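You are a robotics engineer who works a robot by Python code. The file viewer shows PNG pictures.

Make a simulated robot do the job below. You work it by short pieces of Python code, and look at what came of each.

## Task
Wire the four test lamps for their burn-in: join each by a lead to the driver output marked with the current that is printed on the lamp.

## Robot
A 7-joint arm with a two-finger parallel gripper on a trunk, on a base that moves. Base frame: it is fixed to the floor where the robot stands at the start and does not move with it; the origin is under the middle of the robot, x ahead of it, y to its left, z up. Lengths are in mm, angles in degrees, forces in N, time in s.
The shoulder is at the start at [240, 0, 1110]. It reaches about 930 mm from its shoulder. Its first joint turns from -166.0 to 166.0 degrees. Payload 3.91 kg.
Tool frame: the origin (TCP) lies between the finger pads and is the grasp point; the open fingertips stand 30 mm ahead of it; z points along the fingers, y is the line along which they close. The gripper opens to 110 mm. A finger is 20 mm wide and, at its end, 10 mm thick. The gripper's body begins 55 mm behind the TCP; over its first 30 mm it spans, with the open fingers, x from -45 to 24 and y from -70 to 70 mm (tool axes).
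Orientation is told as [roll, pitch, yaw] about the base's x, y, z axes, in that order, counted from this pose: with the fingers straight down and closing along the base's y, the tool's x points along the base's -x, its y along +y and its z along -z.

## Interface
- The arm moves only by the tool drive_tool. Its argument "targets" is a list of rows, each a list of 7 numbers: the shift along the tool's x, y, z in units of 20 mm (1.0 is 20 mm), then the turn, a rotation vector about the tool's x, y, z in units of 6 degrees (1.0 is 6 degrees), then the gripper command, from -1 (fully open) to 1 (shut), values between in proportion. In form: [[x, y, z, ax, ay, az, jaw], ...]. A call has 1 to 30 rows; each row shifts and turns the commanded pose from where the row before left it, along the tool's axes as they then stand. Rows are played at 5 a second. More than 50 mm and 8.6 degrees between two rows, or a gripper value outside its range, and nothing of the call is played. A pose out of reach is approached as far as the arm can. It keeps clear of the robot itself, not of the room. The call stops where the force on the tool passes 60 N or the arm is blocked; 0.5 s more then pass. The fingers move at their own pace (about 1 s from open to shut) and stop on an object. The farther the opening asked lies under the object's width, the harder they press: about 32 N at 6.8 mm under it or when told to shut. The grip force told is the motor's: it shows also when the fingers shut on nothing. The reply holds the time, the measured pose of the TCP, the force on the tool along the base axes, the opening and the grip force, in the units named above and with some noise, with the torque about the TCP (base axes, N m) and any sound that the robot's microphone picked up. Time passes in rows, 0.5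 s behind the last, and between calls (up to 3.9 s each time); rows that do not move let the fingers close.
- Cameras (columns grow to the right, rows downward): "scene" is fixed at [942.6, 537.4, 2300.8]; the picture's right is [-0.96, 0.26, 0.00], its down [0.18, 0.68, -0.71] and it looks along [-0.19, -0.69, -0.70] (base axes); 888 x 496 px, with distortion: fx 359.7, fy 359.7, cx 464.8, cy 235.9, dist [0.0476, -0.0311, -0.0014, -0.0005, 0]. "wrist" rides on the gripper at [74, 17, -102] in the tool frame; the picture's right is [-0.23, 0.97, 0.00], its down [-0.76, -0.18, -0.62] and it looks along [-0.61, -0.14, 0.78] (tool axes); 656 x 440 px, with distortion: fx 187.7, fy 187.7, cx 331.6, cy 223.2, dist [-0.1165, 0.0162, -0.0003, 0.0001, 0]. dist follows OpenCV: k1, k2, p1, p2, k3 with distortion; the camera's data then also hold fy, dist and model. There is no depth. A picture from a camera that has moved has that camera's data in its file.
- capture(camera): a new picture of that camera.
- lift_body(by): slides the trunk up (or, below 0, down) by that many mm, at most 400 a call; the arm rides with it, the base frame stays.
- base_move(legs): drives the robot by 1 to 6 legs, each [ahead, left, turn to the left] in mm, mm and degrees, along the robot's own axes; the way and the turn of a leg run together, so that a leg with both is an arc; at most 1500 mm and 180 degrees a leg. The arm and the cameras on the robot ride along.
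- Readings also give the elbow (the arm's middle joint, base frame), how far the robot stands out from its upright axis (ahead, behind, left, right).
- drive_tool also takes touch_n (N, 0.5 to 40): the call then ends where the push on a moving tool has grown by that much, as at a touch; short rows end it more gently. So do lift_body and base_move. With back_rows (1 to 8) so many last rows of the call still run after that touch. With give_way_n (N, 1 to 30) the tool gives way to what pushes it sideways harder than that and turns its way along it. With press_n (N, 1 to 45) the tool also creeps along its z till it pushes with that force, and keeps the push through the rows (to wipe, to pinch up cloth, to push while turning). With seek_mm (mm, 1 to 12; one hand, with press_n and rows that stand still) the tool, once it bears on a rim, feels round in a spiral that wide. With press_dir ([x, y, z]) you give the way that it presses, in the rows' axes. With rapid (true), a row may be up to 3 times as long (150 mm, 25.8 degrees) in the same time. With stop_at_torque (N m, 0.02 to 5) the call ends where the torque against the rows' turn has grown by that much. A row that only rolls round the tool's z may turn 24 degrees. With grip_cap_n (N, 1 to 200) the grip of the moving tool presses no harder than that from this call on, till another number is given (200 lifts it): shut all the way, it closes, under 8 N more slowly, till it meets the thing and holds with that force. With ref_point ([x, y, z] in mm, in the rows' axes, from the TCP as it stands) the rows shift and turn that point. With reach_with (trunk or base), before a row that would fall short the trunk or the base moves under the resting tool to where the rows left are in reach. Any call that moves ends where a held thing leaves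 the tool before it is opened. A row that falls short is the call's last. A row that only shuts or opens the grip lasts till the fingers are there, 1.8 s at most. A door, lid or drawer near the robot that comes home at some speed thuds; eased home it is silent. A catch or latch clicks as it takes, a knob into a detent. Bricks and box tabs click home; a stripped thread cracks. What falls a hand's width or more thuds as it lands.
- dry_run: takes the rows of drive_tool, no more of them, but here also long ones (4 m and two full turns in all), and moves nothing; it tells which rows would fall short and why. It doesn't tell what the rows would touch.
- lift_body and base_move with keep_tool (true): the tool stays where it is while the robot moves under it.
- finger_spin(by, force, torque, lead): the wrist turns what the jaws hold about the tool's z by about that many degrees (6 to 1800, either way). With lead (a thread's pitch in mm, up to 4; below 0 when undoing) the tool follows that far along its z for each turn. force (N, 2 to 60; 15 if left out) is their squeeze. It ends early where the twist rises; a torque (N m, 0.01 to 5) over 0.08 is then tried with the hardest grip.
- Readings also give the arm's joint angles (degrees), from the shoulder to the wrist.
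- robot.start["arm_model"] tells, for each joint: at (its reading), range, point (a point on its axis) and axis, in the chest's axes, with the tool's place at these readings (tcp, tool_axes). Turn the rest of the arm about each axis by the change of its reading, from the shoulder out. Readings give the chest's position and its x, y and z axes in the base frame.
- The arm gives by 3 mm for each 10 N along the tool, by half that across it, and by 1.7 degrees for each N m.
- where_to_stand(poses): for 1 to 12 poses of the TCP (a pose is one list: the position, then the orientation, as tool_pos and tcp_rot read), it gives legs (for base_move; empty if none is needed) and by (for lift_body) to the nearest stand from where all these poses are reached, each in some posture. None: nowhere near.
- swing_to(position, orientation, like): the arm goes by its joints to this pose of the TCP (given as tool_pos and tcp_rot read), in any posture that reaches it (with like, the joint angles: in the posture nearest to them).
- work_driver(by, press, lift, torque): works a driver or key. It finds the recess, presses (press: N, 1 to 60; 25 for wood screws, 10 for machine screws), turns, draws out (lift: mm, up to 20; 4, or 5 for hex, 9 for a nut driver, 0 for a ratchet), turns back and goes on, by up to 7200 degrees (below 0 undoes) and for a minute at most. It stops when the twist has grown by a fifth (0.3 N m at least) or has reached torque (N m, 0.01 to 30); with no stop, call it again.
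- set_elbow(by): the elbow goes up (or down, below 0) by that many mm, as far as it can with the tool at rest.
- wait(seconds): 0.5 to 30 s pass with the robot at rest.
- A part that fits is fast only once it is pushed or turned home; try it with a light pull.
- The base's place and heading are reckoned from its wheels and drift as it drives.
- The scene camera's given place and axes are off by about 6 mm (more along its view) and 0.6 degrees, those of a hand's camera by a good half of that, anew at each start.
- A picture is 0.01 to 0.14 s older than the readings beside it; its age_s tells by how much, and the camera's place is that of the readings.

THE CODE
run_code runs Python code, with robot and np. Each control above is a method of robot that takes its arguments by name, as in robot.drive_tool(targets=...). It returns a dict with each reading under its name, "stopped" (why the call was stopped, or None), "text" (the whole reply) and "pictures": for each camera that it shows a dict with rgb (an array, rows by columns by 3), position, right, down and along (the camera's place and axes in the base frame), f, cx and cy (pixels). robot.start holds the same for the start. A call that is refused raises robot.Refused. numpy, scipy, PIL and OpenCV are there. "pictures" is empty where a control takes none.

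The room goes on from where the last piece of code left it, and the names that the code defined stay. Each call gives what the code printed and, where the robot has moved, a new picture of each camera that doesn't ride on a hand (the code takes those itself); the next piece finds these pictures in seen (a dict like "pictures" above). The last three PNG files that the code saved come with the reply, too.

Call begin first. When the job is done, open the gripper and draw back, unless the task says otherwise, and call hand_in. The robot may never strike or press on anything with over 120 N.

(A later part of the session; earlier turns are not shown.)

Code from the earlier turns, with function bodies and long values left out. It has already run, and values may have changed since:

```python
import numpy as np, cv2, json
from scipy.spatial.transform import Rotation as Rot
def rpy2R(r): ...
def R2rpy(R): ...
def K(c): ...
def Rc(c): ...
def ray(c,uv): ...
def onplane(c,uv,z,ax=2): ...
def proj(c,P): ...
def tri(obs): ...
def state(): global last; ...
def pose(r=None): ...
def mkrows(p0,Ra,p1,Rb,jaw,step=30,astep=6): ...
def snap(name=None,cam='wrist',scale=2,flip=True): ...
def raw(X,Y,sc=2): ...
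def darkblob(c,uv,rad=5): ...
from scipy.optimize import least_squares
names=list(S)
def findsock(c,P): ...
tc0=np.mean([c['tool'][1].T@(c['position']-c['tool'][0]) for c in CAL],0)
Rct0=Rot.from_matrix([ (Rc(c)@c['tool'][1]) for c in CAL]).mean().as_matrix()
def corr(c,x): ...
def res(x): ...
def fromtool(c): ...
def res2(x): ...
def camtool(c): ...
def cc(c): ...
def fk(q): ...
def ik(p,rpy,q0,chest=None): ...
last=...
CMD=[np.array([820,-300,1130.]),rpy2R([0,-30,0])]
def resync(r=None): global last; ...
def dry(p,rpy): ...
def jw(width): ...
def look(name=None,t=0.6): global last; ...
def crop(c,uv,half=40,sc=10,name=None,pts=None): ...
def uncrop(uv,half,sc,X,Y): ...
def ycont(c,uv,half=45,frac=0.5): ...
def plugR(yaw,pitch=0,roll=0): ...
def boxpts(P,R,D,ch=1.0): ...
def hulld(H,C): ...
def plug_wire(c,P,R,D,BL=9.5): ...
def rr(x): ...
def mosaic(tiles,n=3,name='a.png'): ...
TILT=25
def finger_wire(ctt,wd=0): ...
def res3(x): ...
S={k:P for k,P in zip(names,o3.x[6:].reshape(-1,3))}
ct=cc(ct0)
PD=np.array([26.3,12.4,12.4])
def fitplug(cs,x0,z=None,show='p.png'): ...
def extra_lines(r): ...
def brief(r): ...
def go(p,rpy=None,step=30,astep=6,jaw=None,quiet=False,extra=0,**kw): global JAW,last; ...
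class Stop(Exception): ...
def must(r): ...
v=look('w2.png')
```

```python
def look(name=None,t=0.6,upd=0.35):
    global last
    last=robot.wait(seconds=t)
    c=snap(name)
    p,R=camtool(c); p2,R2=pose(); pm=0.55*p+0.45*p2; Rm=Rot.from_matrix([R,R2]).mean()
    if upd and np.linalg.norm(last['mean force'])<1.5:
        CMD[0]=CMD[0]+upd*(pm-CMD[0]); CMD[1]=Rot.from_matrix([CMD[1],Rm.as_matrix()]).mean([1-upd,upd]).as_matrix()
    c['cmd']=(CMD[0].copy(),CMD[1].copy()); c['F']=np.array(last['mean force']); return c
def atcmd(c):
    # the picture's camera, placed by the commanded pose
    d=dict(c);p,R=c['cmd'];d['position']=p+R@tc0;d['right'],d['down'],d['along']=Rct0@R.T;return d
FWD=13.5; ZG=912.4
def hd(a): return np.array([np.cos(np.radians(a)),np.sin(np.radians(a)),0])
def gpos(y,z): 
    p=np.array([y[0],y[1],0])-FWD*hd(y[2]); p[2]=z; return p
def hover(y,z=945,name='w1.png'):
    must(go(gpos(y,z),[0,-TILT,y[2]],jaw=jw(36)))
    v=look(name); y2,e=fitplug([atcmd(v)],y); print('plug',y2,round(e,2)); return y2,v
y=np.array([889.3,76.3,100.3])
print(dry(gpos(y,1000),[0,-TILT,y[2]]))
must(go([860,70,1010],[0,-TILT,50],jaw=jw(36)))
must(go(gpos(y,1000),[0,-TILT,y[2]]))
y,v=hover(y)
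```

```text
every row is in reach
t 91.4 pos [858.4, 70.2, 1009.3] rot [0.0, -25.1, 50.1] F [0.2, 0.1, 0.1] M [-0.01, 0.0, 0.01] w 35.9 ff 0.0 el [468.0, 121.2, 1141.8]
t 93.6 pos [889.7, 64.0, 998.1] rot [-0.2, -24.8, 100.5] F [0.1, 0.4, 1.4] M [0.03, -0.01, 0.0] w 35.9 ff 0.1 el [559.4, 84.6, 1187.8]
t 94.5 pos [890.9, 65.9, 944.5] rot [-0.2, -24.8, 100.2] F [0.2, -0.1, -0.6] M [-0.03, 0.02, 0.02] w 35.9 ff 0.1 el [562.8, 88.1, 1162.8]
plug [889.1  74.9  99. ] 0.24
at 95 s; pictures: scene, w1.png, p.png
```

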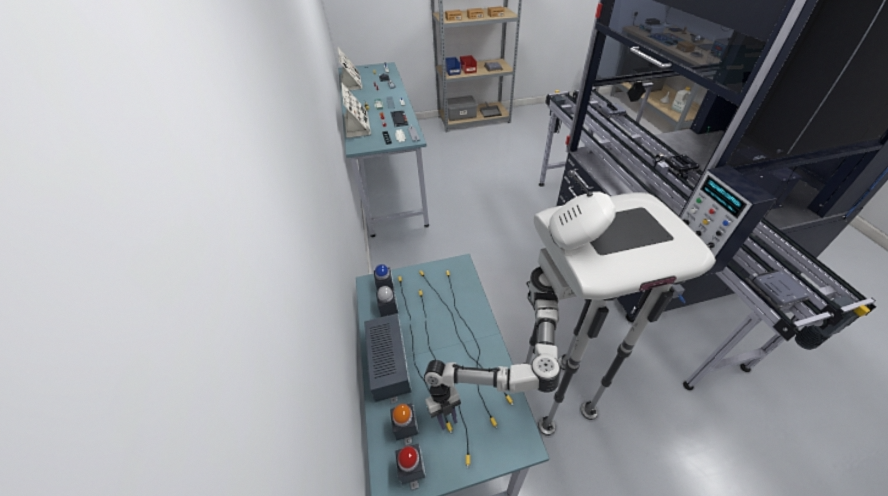

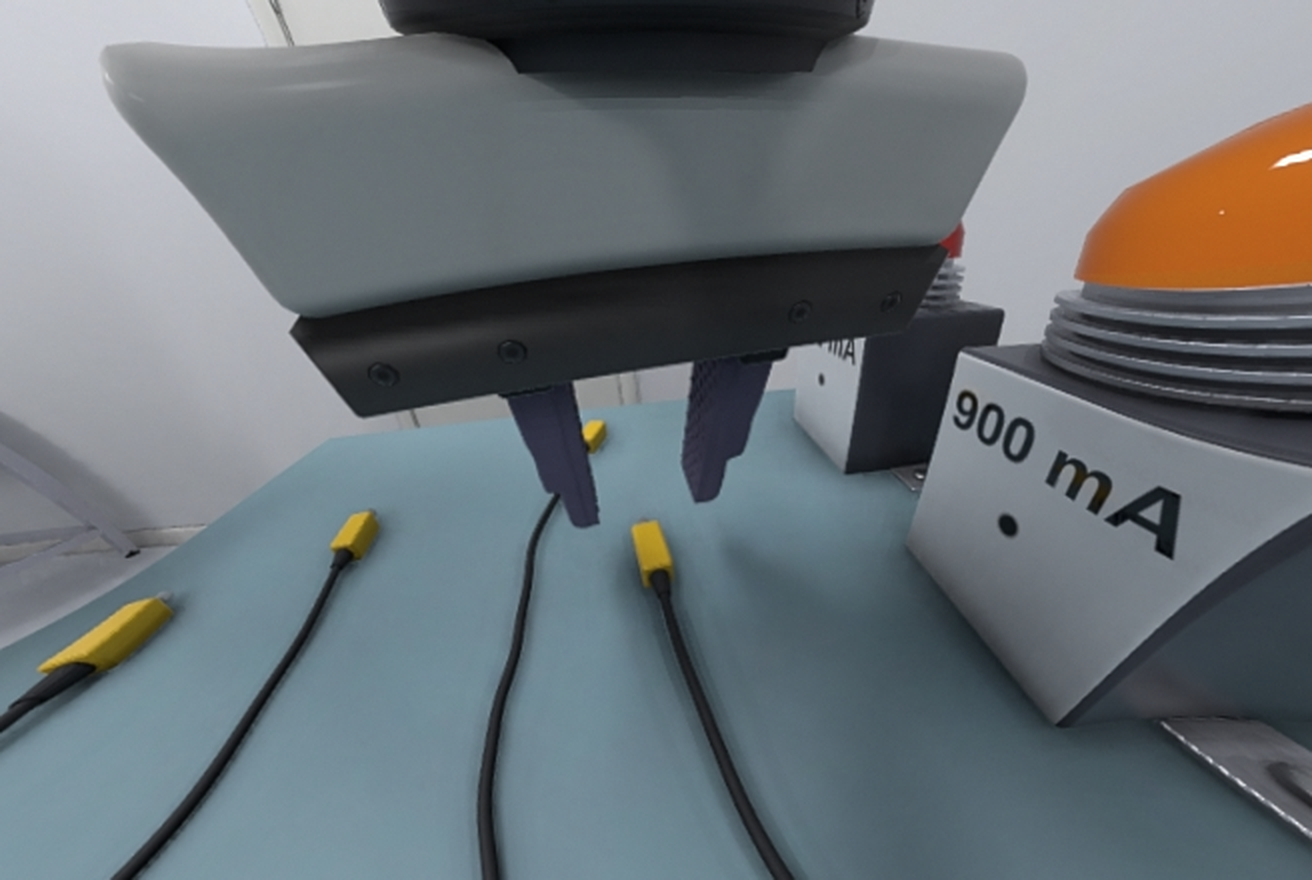

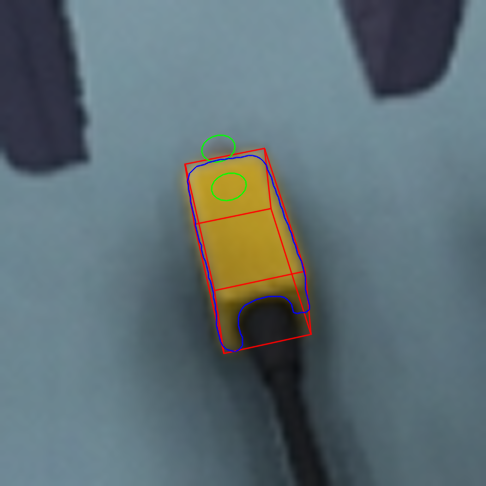

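```python
def gograsp(y):
    global last
    must(go(gpos(y,917),[0,-TILT,y[2]],step=10,touch_n=5))
    v=look(); y2,e=fitplug([atcmd(v)],y,show=None); print('plug',y2,round(e,2))
    if np.linalg.norm(y2[:2]-y[:2])>4 or abs(y2[2]-y[2])>6: raise Stop('plug moved?')
    y=np.r_[y2[:2],(y2[2]+y[2])/2]
    must(go(gpos(y,915),[0,-TILT,y[2]],quiet=True))
    pre=(CMD[0].copy(),CMD[1].copy())
    r=go(gpos(y,907),step=1,touch_n=2.5)
    if not r['stopped']: raise Stop('no table')
    zt=CMD[0][2]; CMD[0]=np.r_[pre[0][:2],zt]; CMD[1]=pre[1]
    print('table touch z',round(zt,1))
    if abs(zt-911.3)>2.2: raise Stop('touch at an odd height')
    must(go(CMD[0]+[0,0,1.0],quiet=True))
    v0=look(upd=0)
    must(go(CMD[0],jaw=1,extra=3))
    v1=look(upd=0); brief(last)
    return y,v0,v1
y,g0,g1=gograsp(y)
must(go(CMD[0]+[0,0,40],step=10))
g2=look('w1.png'); brief(last)
PT=np.array([-FWD*np.cos(np.radians(TILT))+26*np.sin(np.radians(TILT)),0,FWD*np.sin(np.radians(TILT))+26*np.cos(np.radians(TILT))])  # plug centre in tool frame
RT=rpy2R([0,-TILT,0]).T
print(PT)
def bright(c,k=1.6):
    g=dict(c); g['rgb']=np.clip(255*(c['rgb']/255.)**(1/k),0,255).astype(np.uint8); return g
uvP=proj(ct,PT)
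mosaic([crop(bright(g),uvP,32,8,pts=plug_wire(ct,PT,RT,PD) if k else None) for k in (0,1) for g in (g0,g1,g2)],3)
```

```text
t 96.6 pos [889.5, 61.4, 917.3] rot [-0.1, -24.8, 99.2] F [-0.1, -0.1, 0.0] M [0.02, -0.01, -0.04] w 35.9 ff 0.1 el [564.1, 90.1, 1148.0]
plug [889.2  75.4  98.2] 0.28
t 99.4 pos [891.1, 61.6, 910.7] rot [-0.1, -24.8, 98.7] F [0.9, -0.3, -0.5] M [-0.01, 0.03, 0.0] w 35.9 ff 0.0 el [566.6, 93.2, 1141.5] stopped in row 6: the force on the tool changed by as much as was asked; the commanded pose now lies on the row's line, as far along as the tool got
table touch z 911.3
t 102.6 pos [892.2, 60.4, 912.5] rot [-0.1, -24.7, 98.9] F [-0.02, 0.08, 0.03] M [0.01, 0.0, 0.02] w 11.8 ff 32.0 el [565.3, 91.1, 1141.9]
t 103.2 pos [892.2, 60.4, 912.5] rot [-0.1, -24.7, 98.9] F [0.07, -0.11, 0.34] M [-0.01, 0.0, -0.02] w 11.8 ff 32.5 el [565.3, 91.1, 1141.9]
t 104.4 pos [889.4, 62.1, 952.7] rot [-0.1, -24.7, 98.9] F [-0.2, 0.2, 0.2] M [0.02, 0.0, 0.02] w 11.8 ff 32.1 el [561.8, 87.8, 1160.3]
t 105.0 pos [889.6, 62.0, 952.4] rot [-0.1, -24.9, 98.8] F [0.18, -0.18, -0.1] M [-0.01, 0.0, -0.02] w 11.8 ff 32.2 el [561.8, 87.8, 1160.3]
[-1.2  0.  29.3]
at 105 s; pictures: scene, w1.png, a.png
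```

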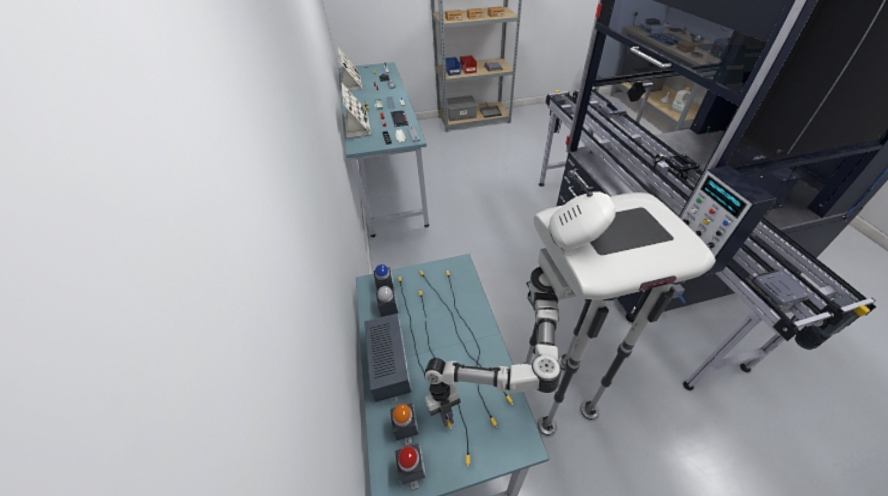

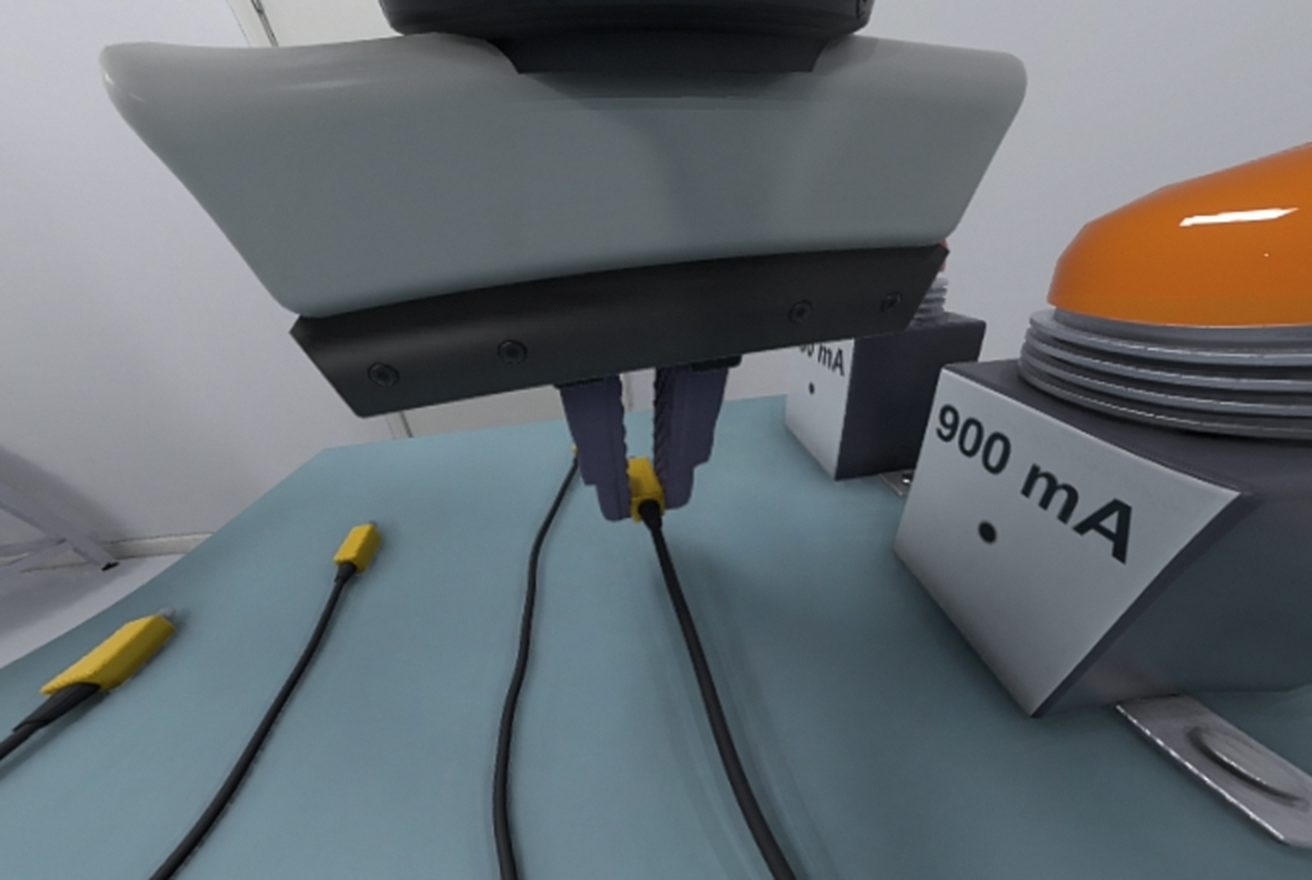

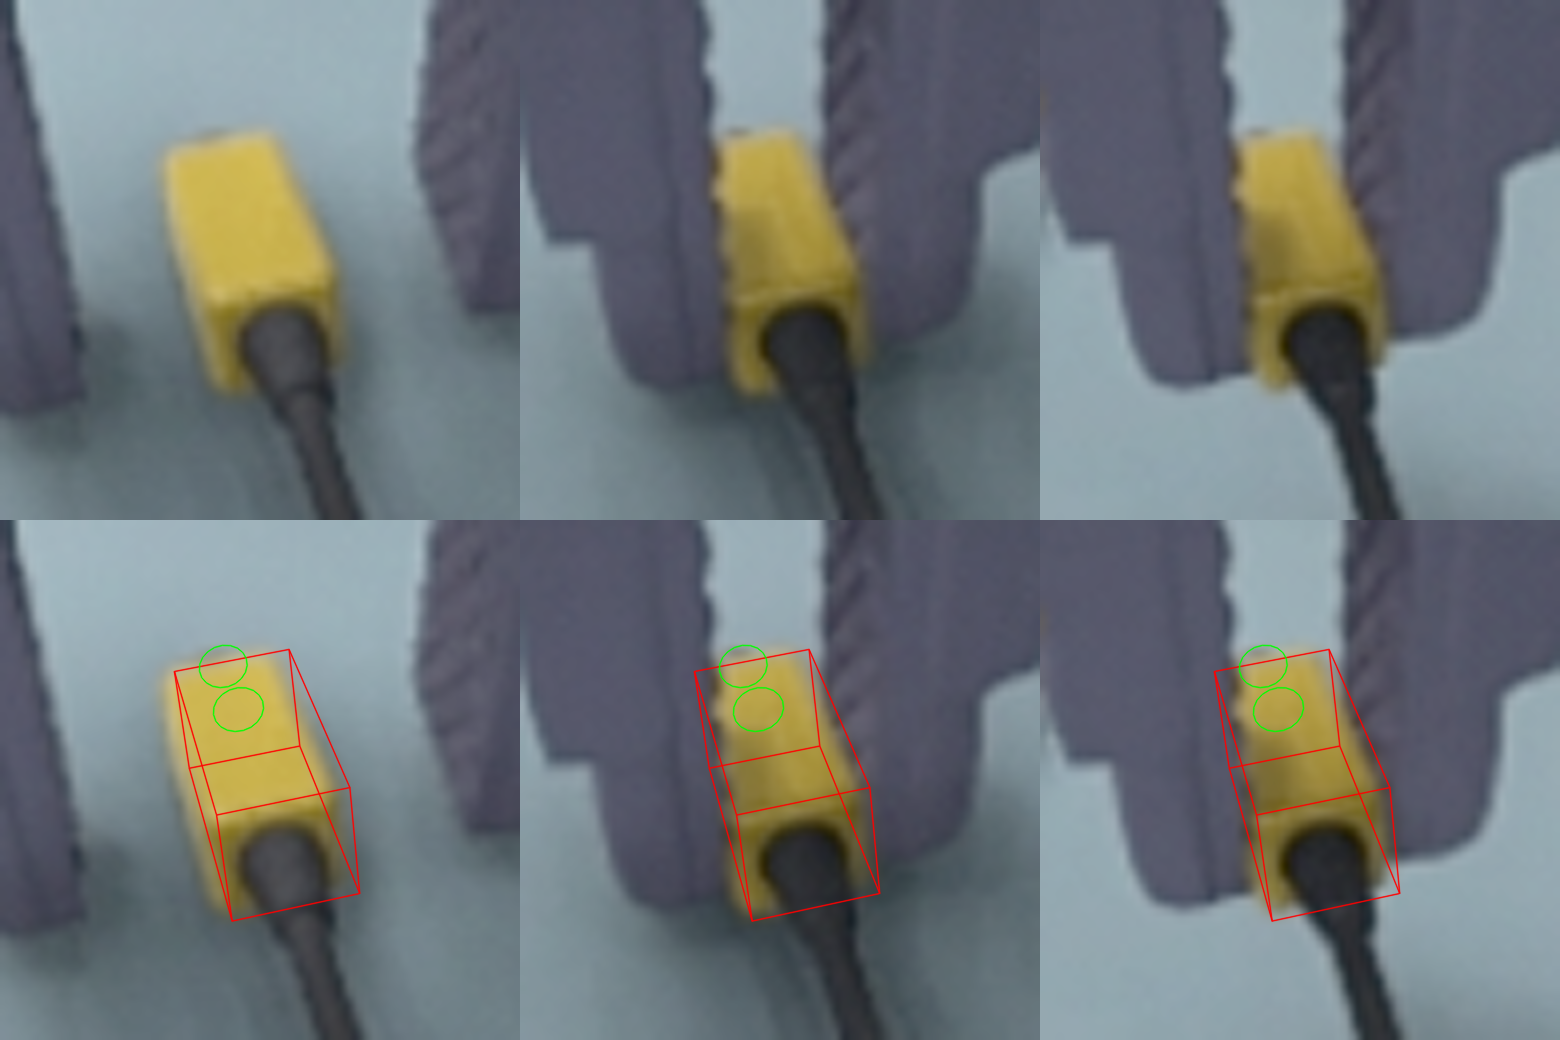

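```python
PD=np.array([26.0,12.0,12.0]); BL=9.5
YAW=0.5
RI=rpy2R([0,-TILT,YAW]); AX=hd(YAW); LEFT=hd(YAW+90); UP=np.array([0,0,1.])
PT=np.array([-1.2,0.8,29.3]); TIP=PT+RT@np.array([13+BL,0,0])
def tcp_for(sock,gap,dy=0,dz=0): return sock-gap*AX+dy*LEFT+dz*UP-RI@TIP
must(go([885,40,960],[0,-TILT,50],step=15,astep=5))
must(go(tcp_for(S['orange'],60),RI,step=15,astep=5))
must(go(tcp_for(S['orange'],25,0,-6),step=10))
v=look('w1.png'); brief(last)
def holeview(v,sock,name='a.png',half=36):
    c=cc(atcmd(v)); uv=proj(c,sock)
    mosaic([crop(bright(v),proj(ct,TIP)+[0,2],half,9),crop(bright(v),proj(ct,TIP)+[0,2],half,9,pts=plug_wire(ct,PT,RT,PD)+[('x',uv,(0,0,255))])],2,name)
holeview(v,S['orange'])
```

```text
t 107.5 pos [885.1, 38.7, 960.9] rot [0.0, -25.3, 50.0] F [0.3, -0.7, -0.2] M [0.01, -0.01, -0.01] w 11.8 ff 32.2 el [498.0, 112.1, 1163.3]
t 110.0 pos [903.6, 25.4, 951.0] rot [0.2, -25.0, 0.4] F [-0.1, 0.3, 0.0] M [-0.02, -0.02, 0.01] w 11.9 ff 31.6 el [468.6, 122.5, 1129.7]
t 111.3 pos [937.9, 26.4, 945.7] rot [0.3, -25.0, 0.5] F [0.5, 0.5, -0.5] M [0.0, -0.01, 0.0] w 11.8 ff 32.5 el [503.1, 117.1, 1122.2]
t 111.9 pos [938.0, 26.1, 945.3] rot [0.3, -25.0, 0.5] F [-0.1, -0.12, -0.32] M [0.0, 0.02, 0.02] w 11.8 ff 31.3 el [503.1, 117.1, 1122.2]
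at 112 s; pictures: scene, w1.png, a.png
```

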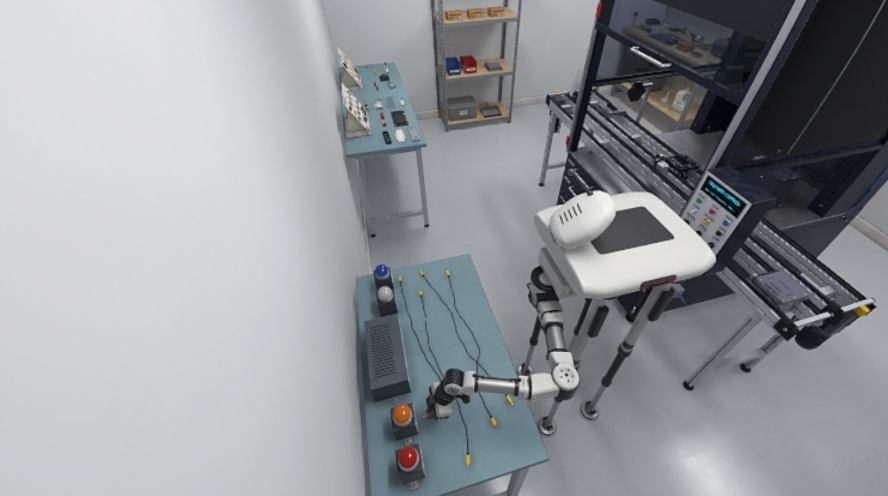

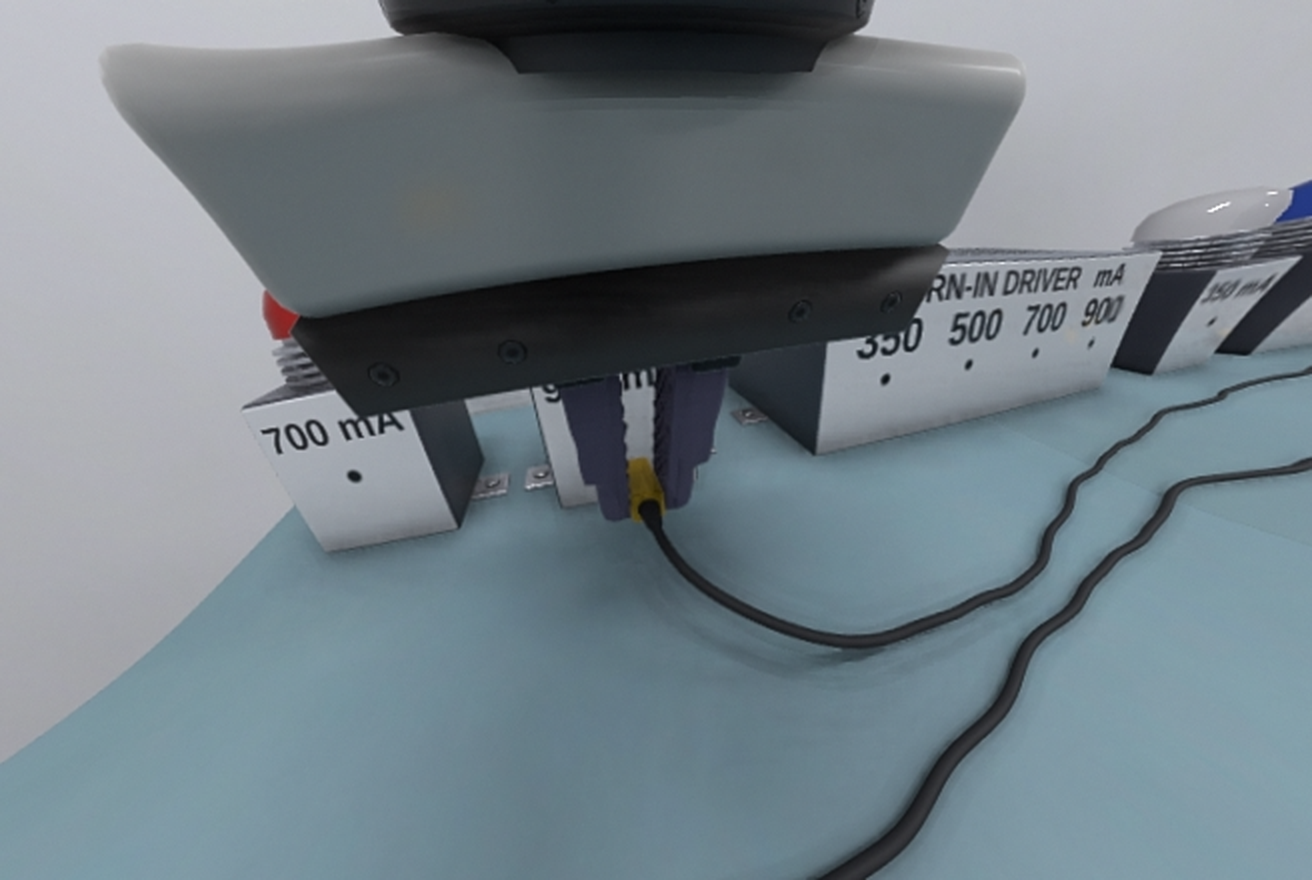

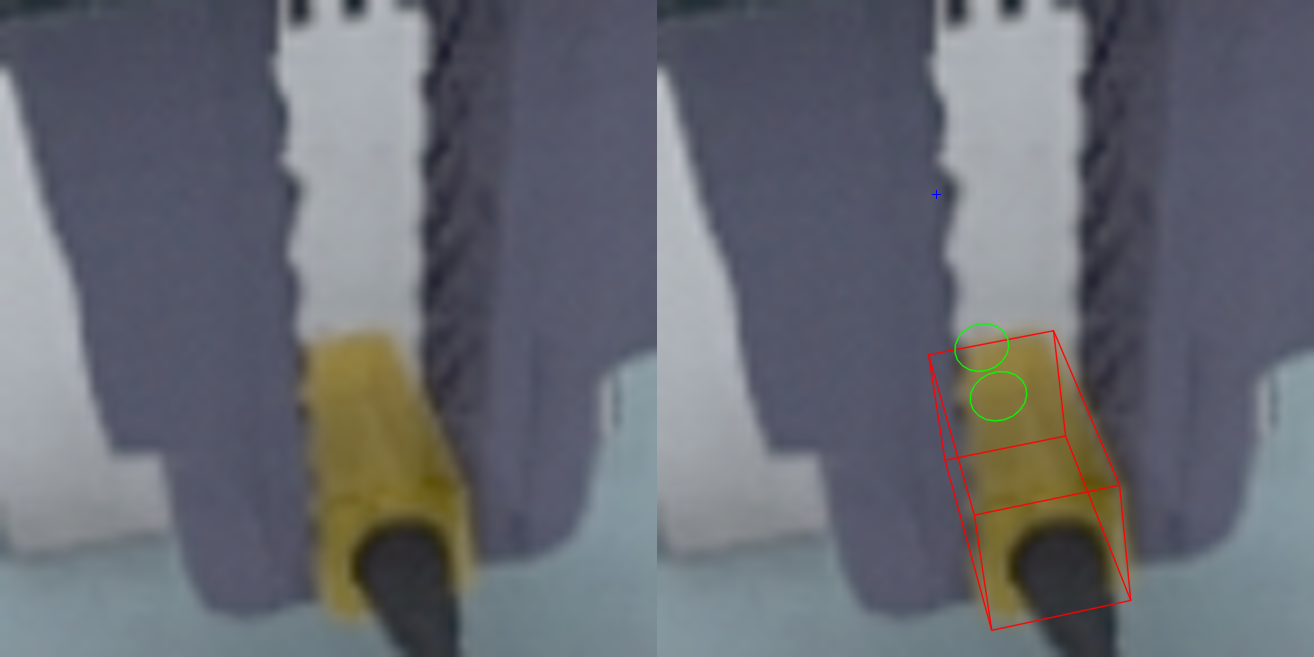

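```python
def holepos(v,sock):
    c=cc(atcmd(v)); b=darkblob(c,proj(c,sock),5); b=darkblob(c,b,5)
    d=ray(c,b); p=c['position']; return p+d*((sock-p)@AX)/(d@AX),b
must(go(tcp_for(S['orange'],12,6,-8),RI,step=10))
va=look(); print(holepos(va,S['orange']))
pre=(CMD[0].copy(),CMD[1].copy())
r=go(CMD[0]+AX*18,step=1,touch_n=2)
print('touch',CMD[0],'moved',(CMD[0]-pre[0]))
vb=look('w1.png',upd=0); brief(last); print(holepos(vb,S['orange']), CMD[0]+CMD[1]@TIP)
holeview(vb,S['orange'])
```

```text
t 112.8 pos [950.5, 32.2, 943.0] rot [0.4, -24.8, 0.4] F [-0.3, -0.2, -0.9] M [-0.02, 0.04, 0.02] w 11.8 ff 32.0 el [512.5, 114.2, 1124.3]
(array([999.3,  29.7, 925.2]), array([337.5, 224.1]))
t 116.9 pos [963.8, 32.5, 941.6] rot [0.4, -25.0, 0.5] F [-0.9, -1.0, -0.4] M [0.0, 0.01, 0.0] w 11.8 ff 32.5 el [523.9, 110.9, 1120.0] stopped in row 15: the force on the tool changed by as much as was asked; the commanded pose now lies on the row's line, as far along as the tool got
touch [963.5  33.7 942.2] moved [12.5  0.3 -0.4]
t 118.2 pos [963.8, 32.5, 941.5] rot [0.4, -25.0, 0.5] F [-0.31, 0.25, -0.26] M [-0.01, -0.02, 0.0] w 11.8 ff 32.1 el [523.2, 111.2, 1121.9]
(array([999.3,  29.8, 925.4]), array([334.9, 218.8])) [999.4  35.  916.1]
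at 118 s; pictures: scene, w1.png, a.png
```

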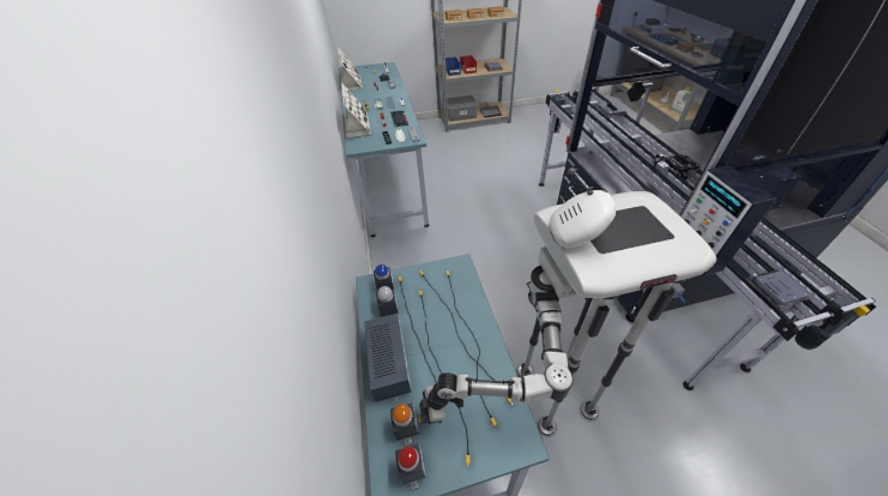

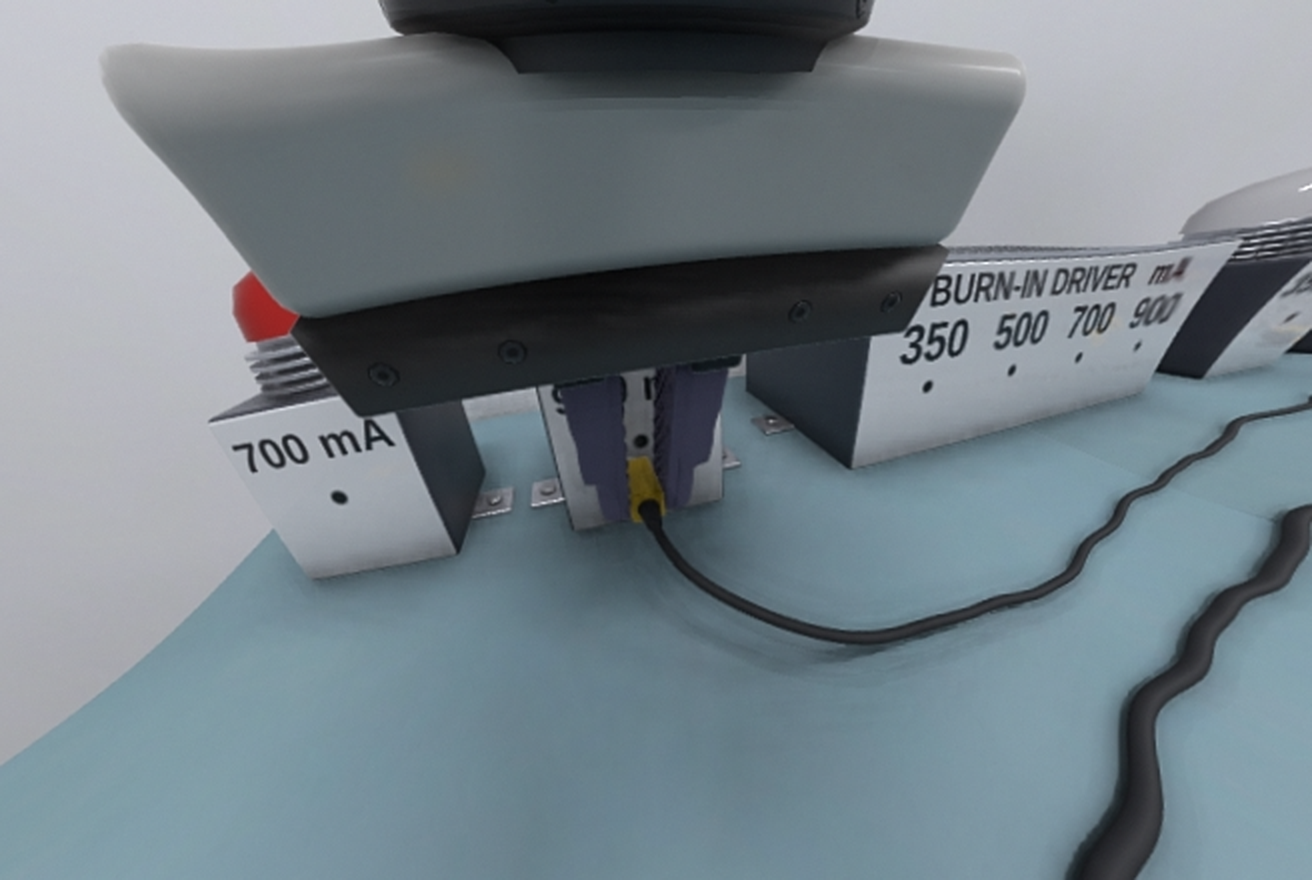

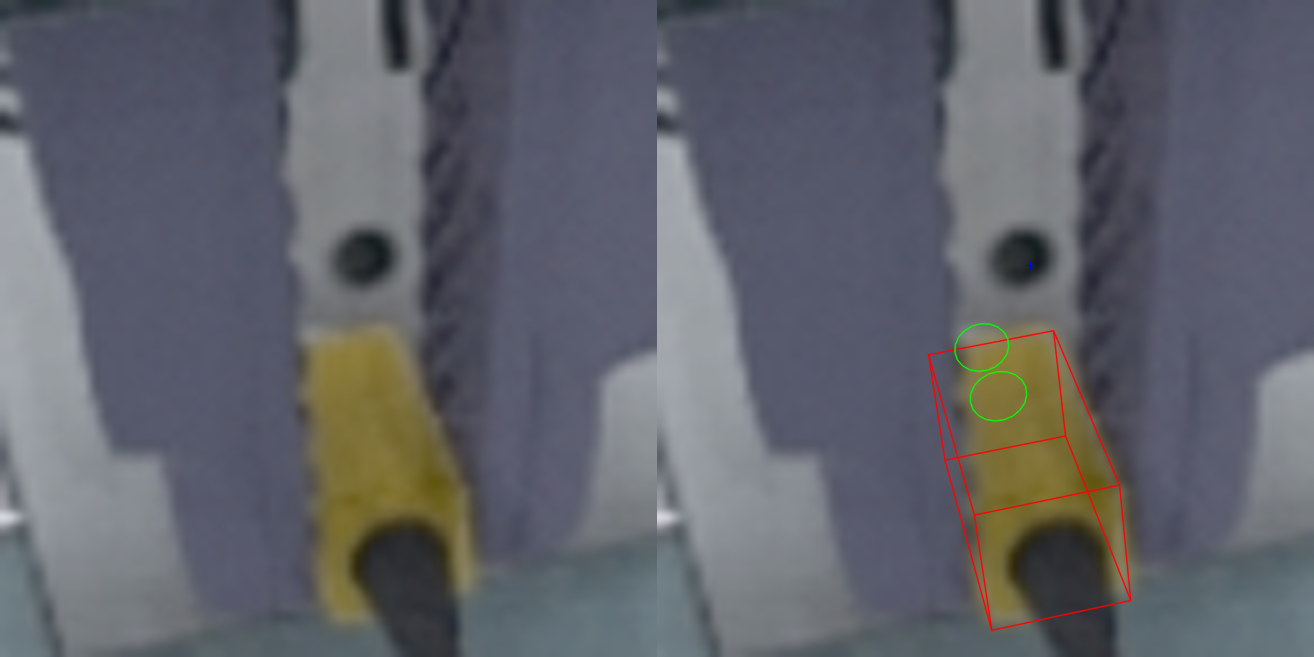

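```python
H,_=holepos(vb,S['orange']); tip=CMD[0]+CMD[1]@TIP
XT=CMD[0]@AX   # TCP depth at which the tip touches the face
d=H-tip; d-=AX*(d@AX); d[2]-=0.3
must(go(CMD[0]-3*AX,quiet=True))
must(go(CMD[0]+d,step=5,extra=2))
r=go(CMD[0]+AX*14,step=1,touch_n=5)
print('depth',CMD[0]@AX-XT)
v=look('w1.png',upd=0); brief(last); holeview(v,H)
```

```text
t 119.7 pos [960.0, 28.0, 952.4] rot [0.3, -24.9, 0.6] F [-0.4, -0.29, -0.27] M [-0.01, -0.01, -0.01] w 11.8 ff 32.0 el [523.1, 107.6, 1122.6]
t 121.2 pos [963.8, 27.1, 952.3] rot [0.2, -24.8, 0.5] F [0.7, -0.4, -2.3] M [0.01, 0.07, -0.04] w 11.8 ff 31.6 el [526.5, 111.1, 1122.6] stopped in row 5: the force on the tool changed by as much as was asked; the commanded pose now lies on the row's line, as far along as the tool got
depth 0.12313784137279526
t 122.5 pos [963.8, 27.1, 952.3] rot [0.2, -24.8, 0.5] F [0.52, -1.09, -2.65] M [0.01, 0.1, -0.03] w 11.8 ff 31.9 el [526.5, 111.1, 1122.6]
at 122 s; pictures: scene, w1.png, a.png
```

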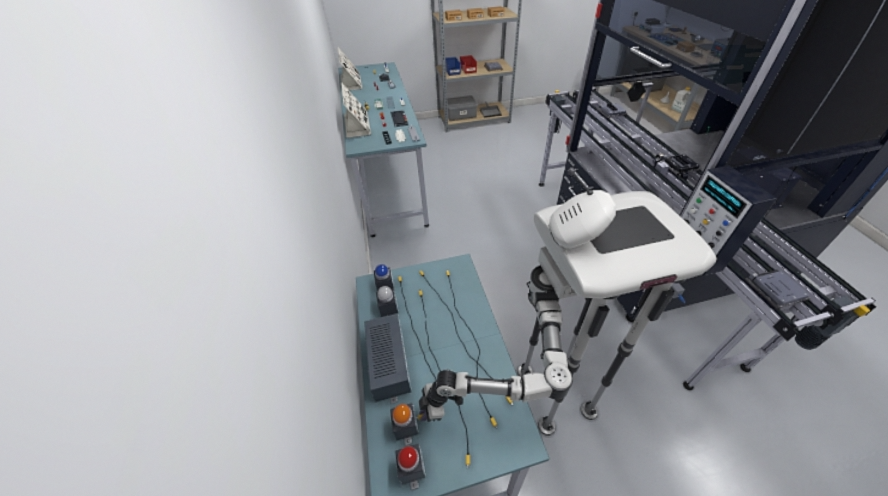

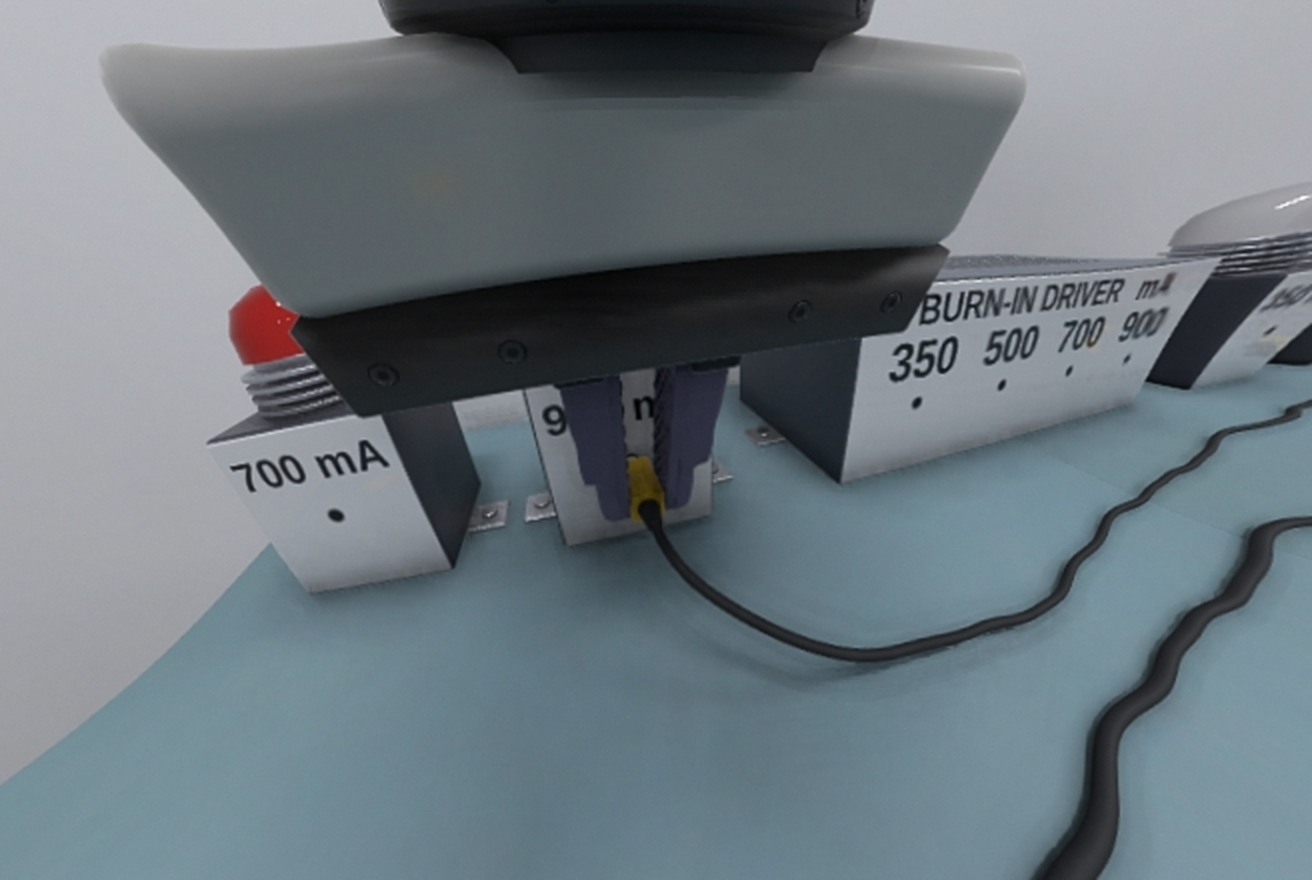

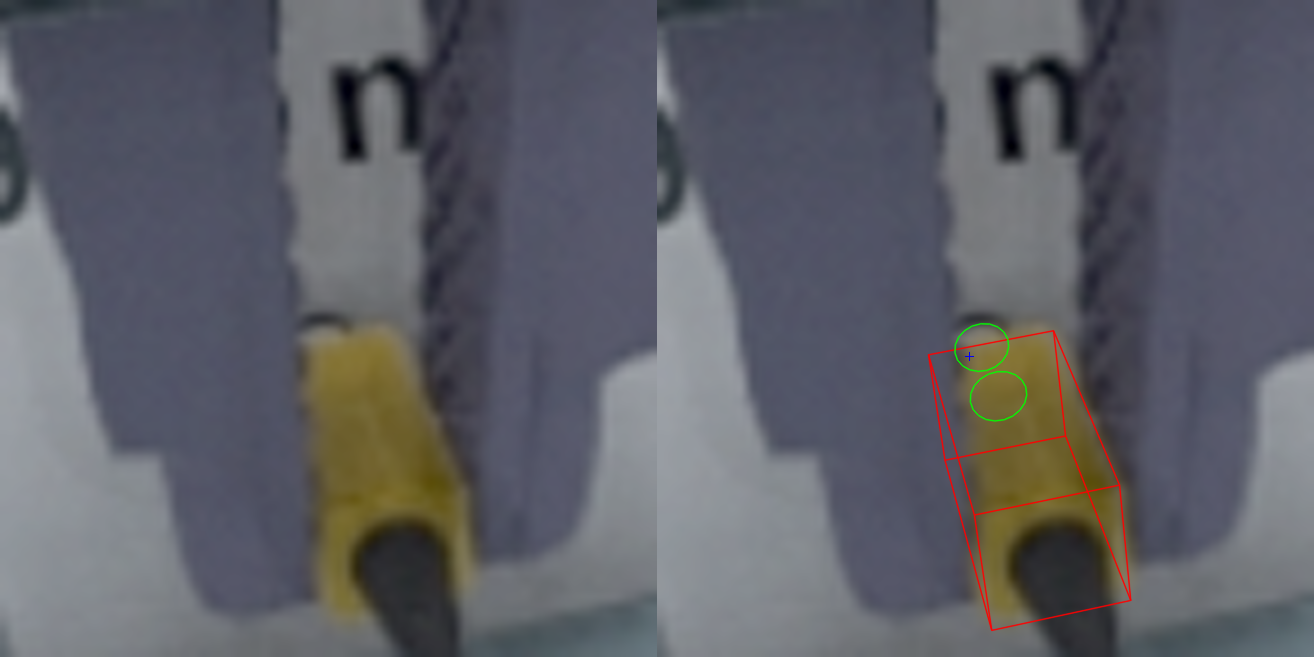

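```python
USED=set()
def vispose(v,keys=None,verbose=False):
    c0=atcmd(v); c=cc(c0); ob=[]
    for k in (keys or names):
        if k in USED: continue
        b=findsock(c,S[k])
        if b is not None: ob.append((k,b))
    p,R=v['cmd']; tip0=p+R@TIP
    def mk(x):
        R2=Rot.from_rotvec(np.radians(x[3:])).as_matrix()@R; p2=tip0+x[:3]-R2@TIP
        return cc(atcmd({**v,'cmd':(p2,R2)}))
    def f(x):
        c=mk(x); return np.concatenate([(proj(c,S[k])-b)/0.2 for k,b in ob]+[x[:3]/3,x[3:]/0.3])
    o=least_squares(f,np.zeros(6),loss='soft_l1')
    if verbose: print([k for k,b in ob],o.fun[:-6]*0.2,np.round(o.x,2).tolist())
    return tip0+o.x[:3]
ks=['red','d350','d500','d700']
for q in (va,vb,v): print(np.round(vispose(q,ks,True),2).tolist())
must(go(CMD[0]+[0,-0.2,-0.7],extra=2))
r=go(CMD[0]+AX*11,step=0.7,touch_n=8)
v=look('w1.png',upd=0); brief(last); print(np.round(vispose(v,ks,True),2).tolist()); holeview(v,H)
```

```text
['red', 'd350', 'd500', 'd700'] [-0.  -0.   0.   0.1  0.1 -0.  -0.1 -0. ] [1.12, 0.59, -1.38, -0.14, -0.0, -0.35]
[988.05, 35.17, 915.2]
['red', 'd350', 'd500', 'd700'] [-0.  -0.   0.   0.2  0.1 -0.1 -0.2 -0.1] [0.56, 0.48, -1.41, -0.38, -0.01, -0.39]
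[1000.0, 35.5, 914.74]
['red', 'd350', 'd500', 'd700'] [-0.  -0.   0.   0.2  0.1 -0.  -0.1 -0.1] [0.58, 1.56, -2.75, -0.32, -0.01, -0.34]
[1000.14, 29.98, 923.21]
t 123.1 pos [963.8, 27.1, 952.3] rot [0.2, -24.8, 0.5] F [0.54, -1.41, -2.76] M [0.01, 0.09, 0.0] w 11.8 ff 32.3 el [526.5, 111.1, 1122.6]
t 126.4 pos [967.8, 27.1, 951.5] rot [-0.1, -24.7, 0.5] F [-1.8, -1.8, -0.3] M [-0.01, 0.03, -0.02] w 11.8 ff 32.3 el [531.4, 109.0, 1122.6] stopped in row 14: the force on the tool changed by as much as was asked; the commanded pose now lies on the row's line, as far along as the tool got
t 127.7 pos [967.6, 27.1, 951.2] rot [-0.3, -25.1, 0.5] F [0.06, 0.05, -0.89] M [0.01, 0.06, -0.04] w 11.8 ff 32.2 el [526.2, 110.6, 1122.6]
['red', 'd350', 'd500', 'd700'] [-0.  -0.   0.   0.2  0.1 -0.1 -0.2 -0.1] [0.53, 1.38, -1.46, -0.31, -0.01, -0.25]
[1004.33, 30.06, 923.09]
at 128 s; pictures: scene, w1.png, a.png
```

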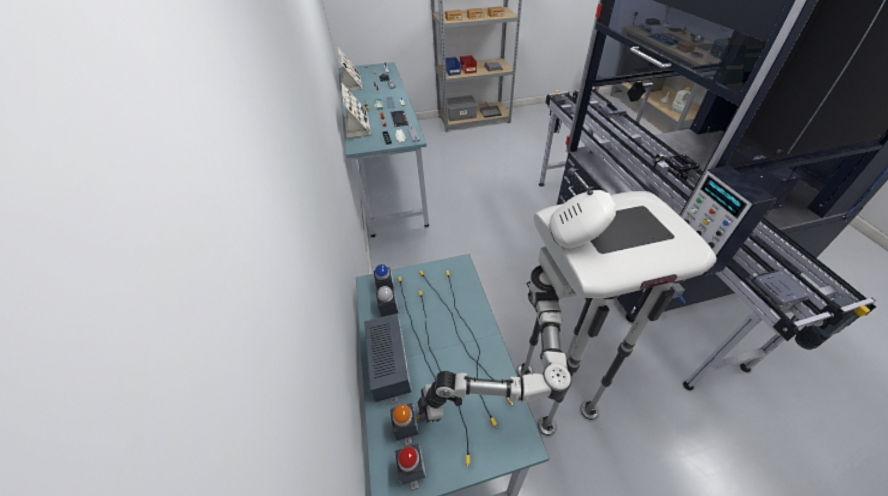

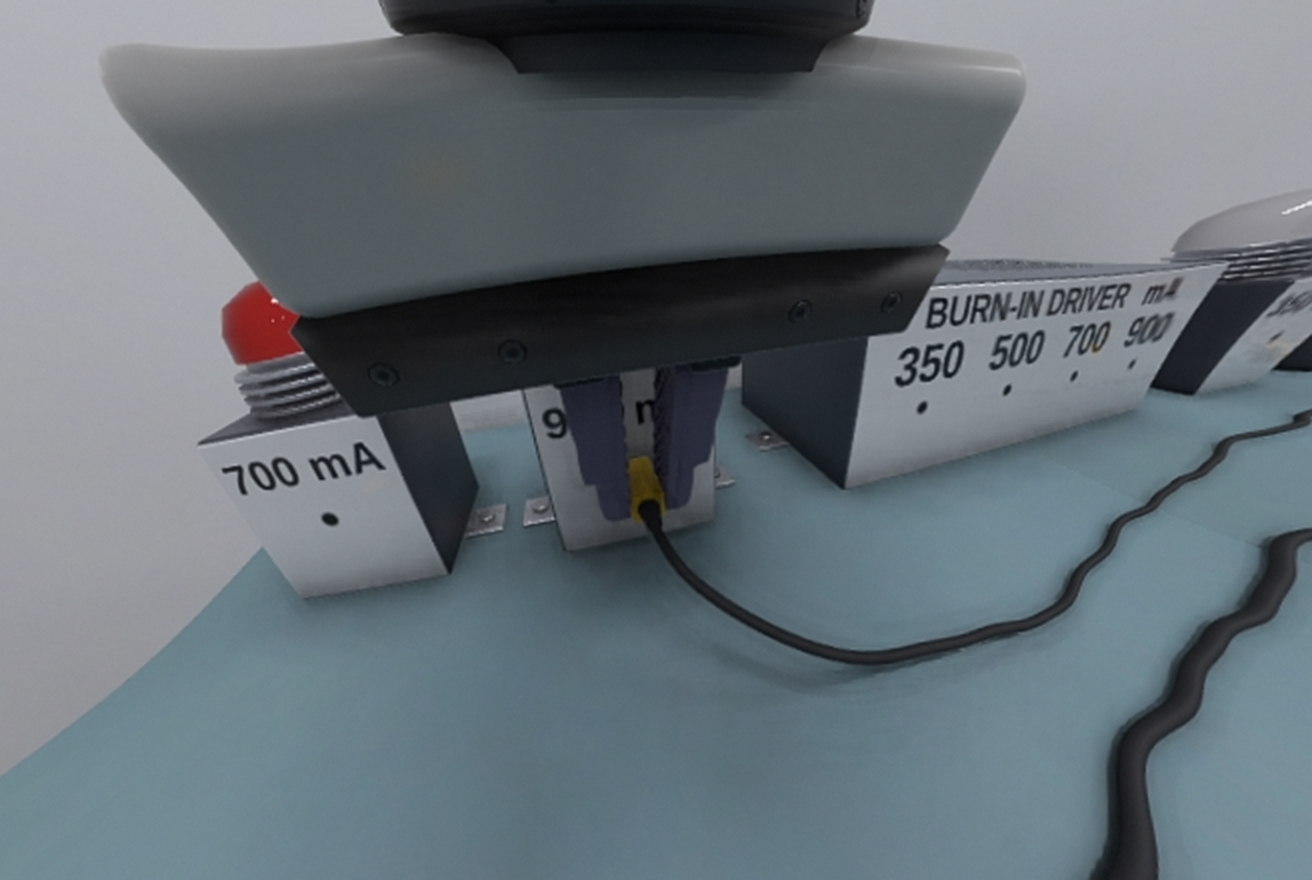

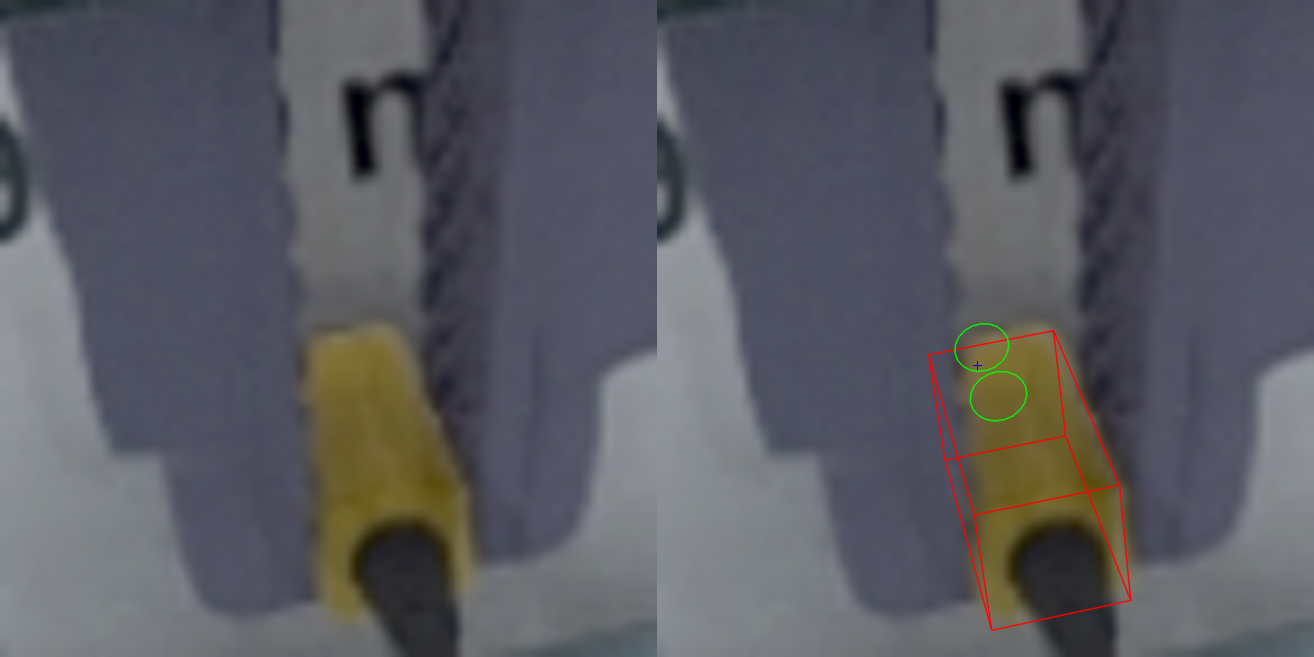

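```python
X0=1000.0
for i in range(7):
    must(go(CMD[0]+AX*1.5,step=0.75,quiet=True))
    v=look(upd=0,t=0.5); tp=vispose(v,ks)
    print(i,'F',v['F'],'M',last['moment'],'depth %.2f'%(tp[0]-X0),tp[1:],last['tcp_rot'],extra_lines(last))
    if v['F'][0]<-20: break
holeview(v,H)
```

```text
0 F [-6.2 -1.   0.1] M [-0.01, 0.15, -0.01] depth 4.32 [ 30.1 923.1] [-0.4, -24.7, 0.5] []
1 F [-8.  -1.4 -0.4] M [-0.02, 0.23, -0.03] depth 4.84 [ 30.2 923.1] [0.0, -24.5, 0.4] []
2 F [-9.7 -0.1 -2. ] M [0.02, 0.3, -0.02] depth 6.95 [ 30.2 923.1] [0.0, -24.4, 0.4] []
t 132.9 pos [970.7, 27.7, 950.2] rot [0.0, -24.4, 0.4] F [-9.8, -0.3, -1.3] M [-0.03, 0.31, 0.0] w 11.8 ff 32.0 el [533.5, 107.9, 1122.8] heard: snap
3 F [-9.1 -0.8 -2. ] M [-0.03, 0.29, 0.0] depth 7.91 [ 30.2 923.2] [0.0, -24.4, 0.4] []
4 F [-8.8 -0.9 -0.5] M [0.0, 0.23, 0.0] depth 9.13 [ 30.2 923.1] [0.0, -24.5, 0.3] []
5 F [-15.9  -1.9  -2. ] M [-0.06, 0.34, -0.08] depth 9.30 [ 30.2 923.2] [-0.1, -24.1, 0.3] []
6 F [-20.7  -1.2  -0.3] M [-0.01, 0.44, -0.09] depth 9.30 [ 30.2 923.2] [0.0, -24.0, 0.3] []
at 137 s; pictures: scene, a.png
```

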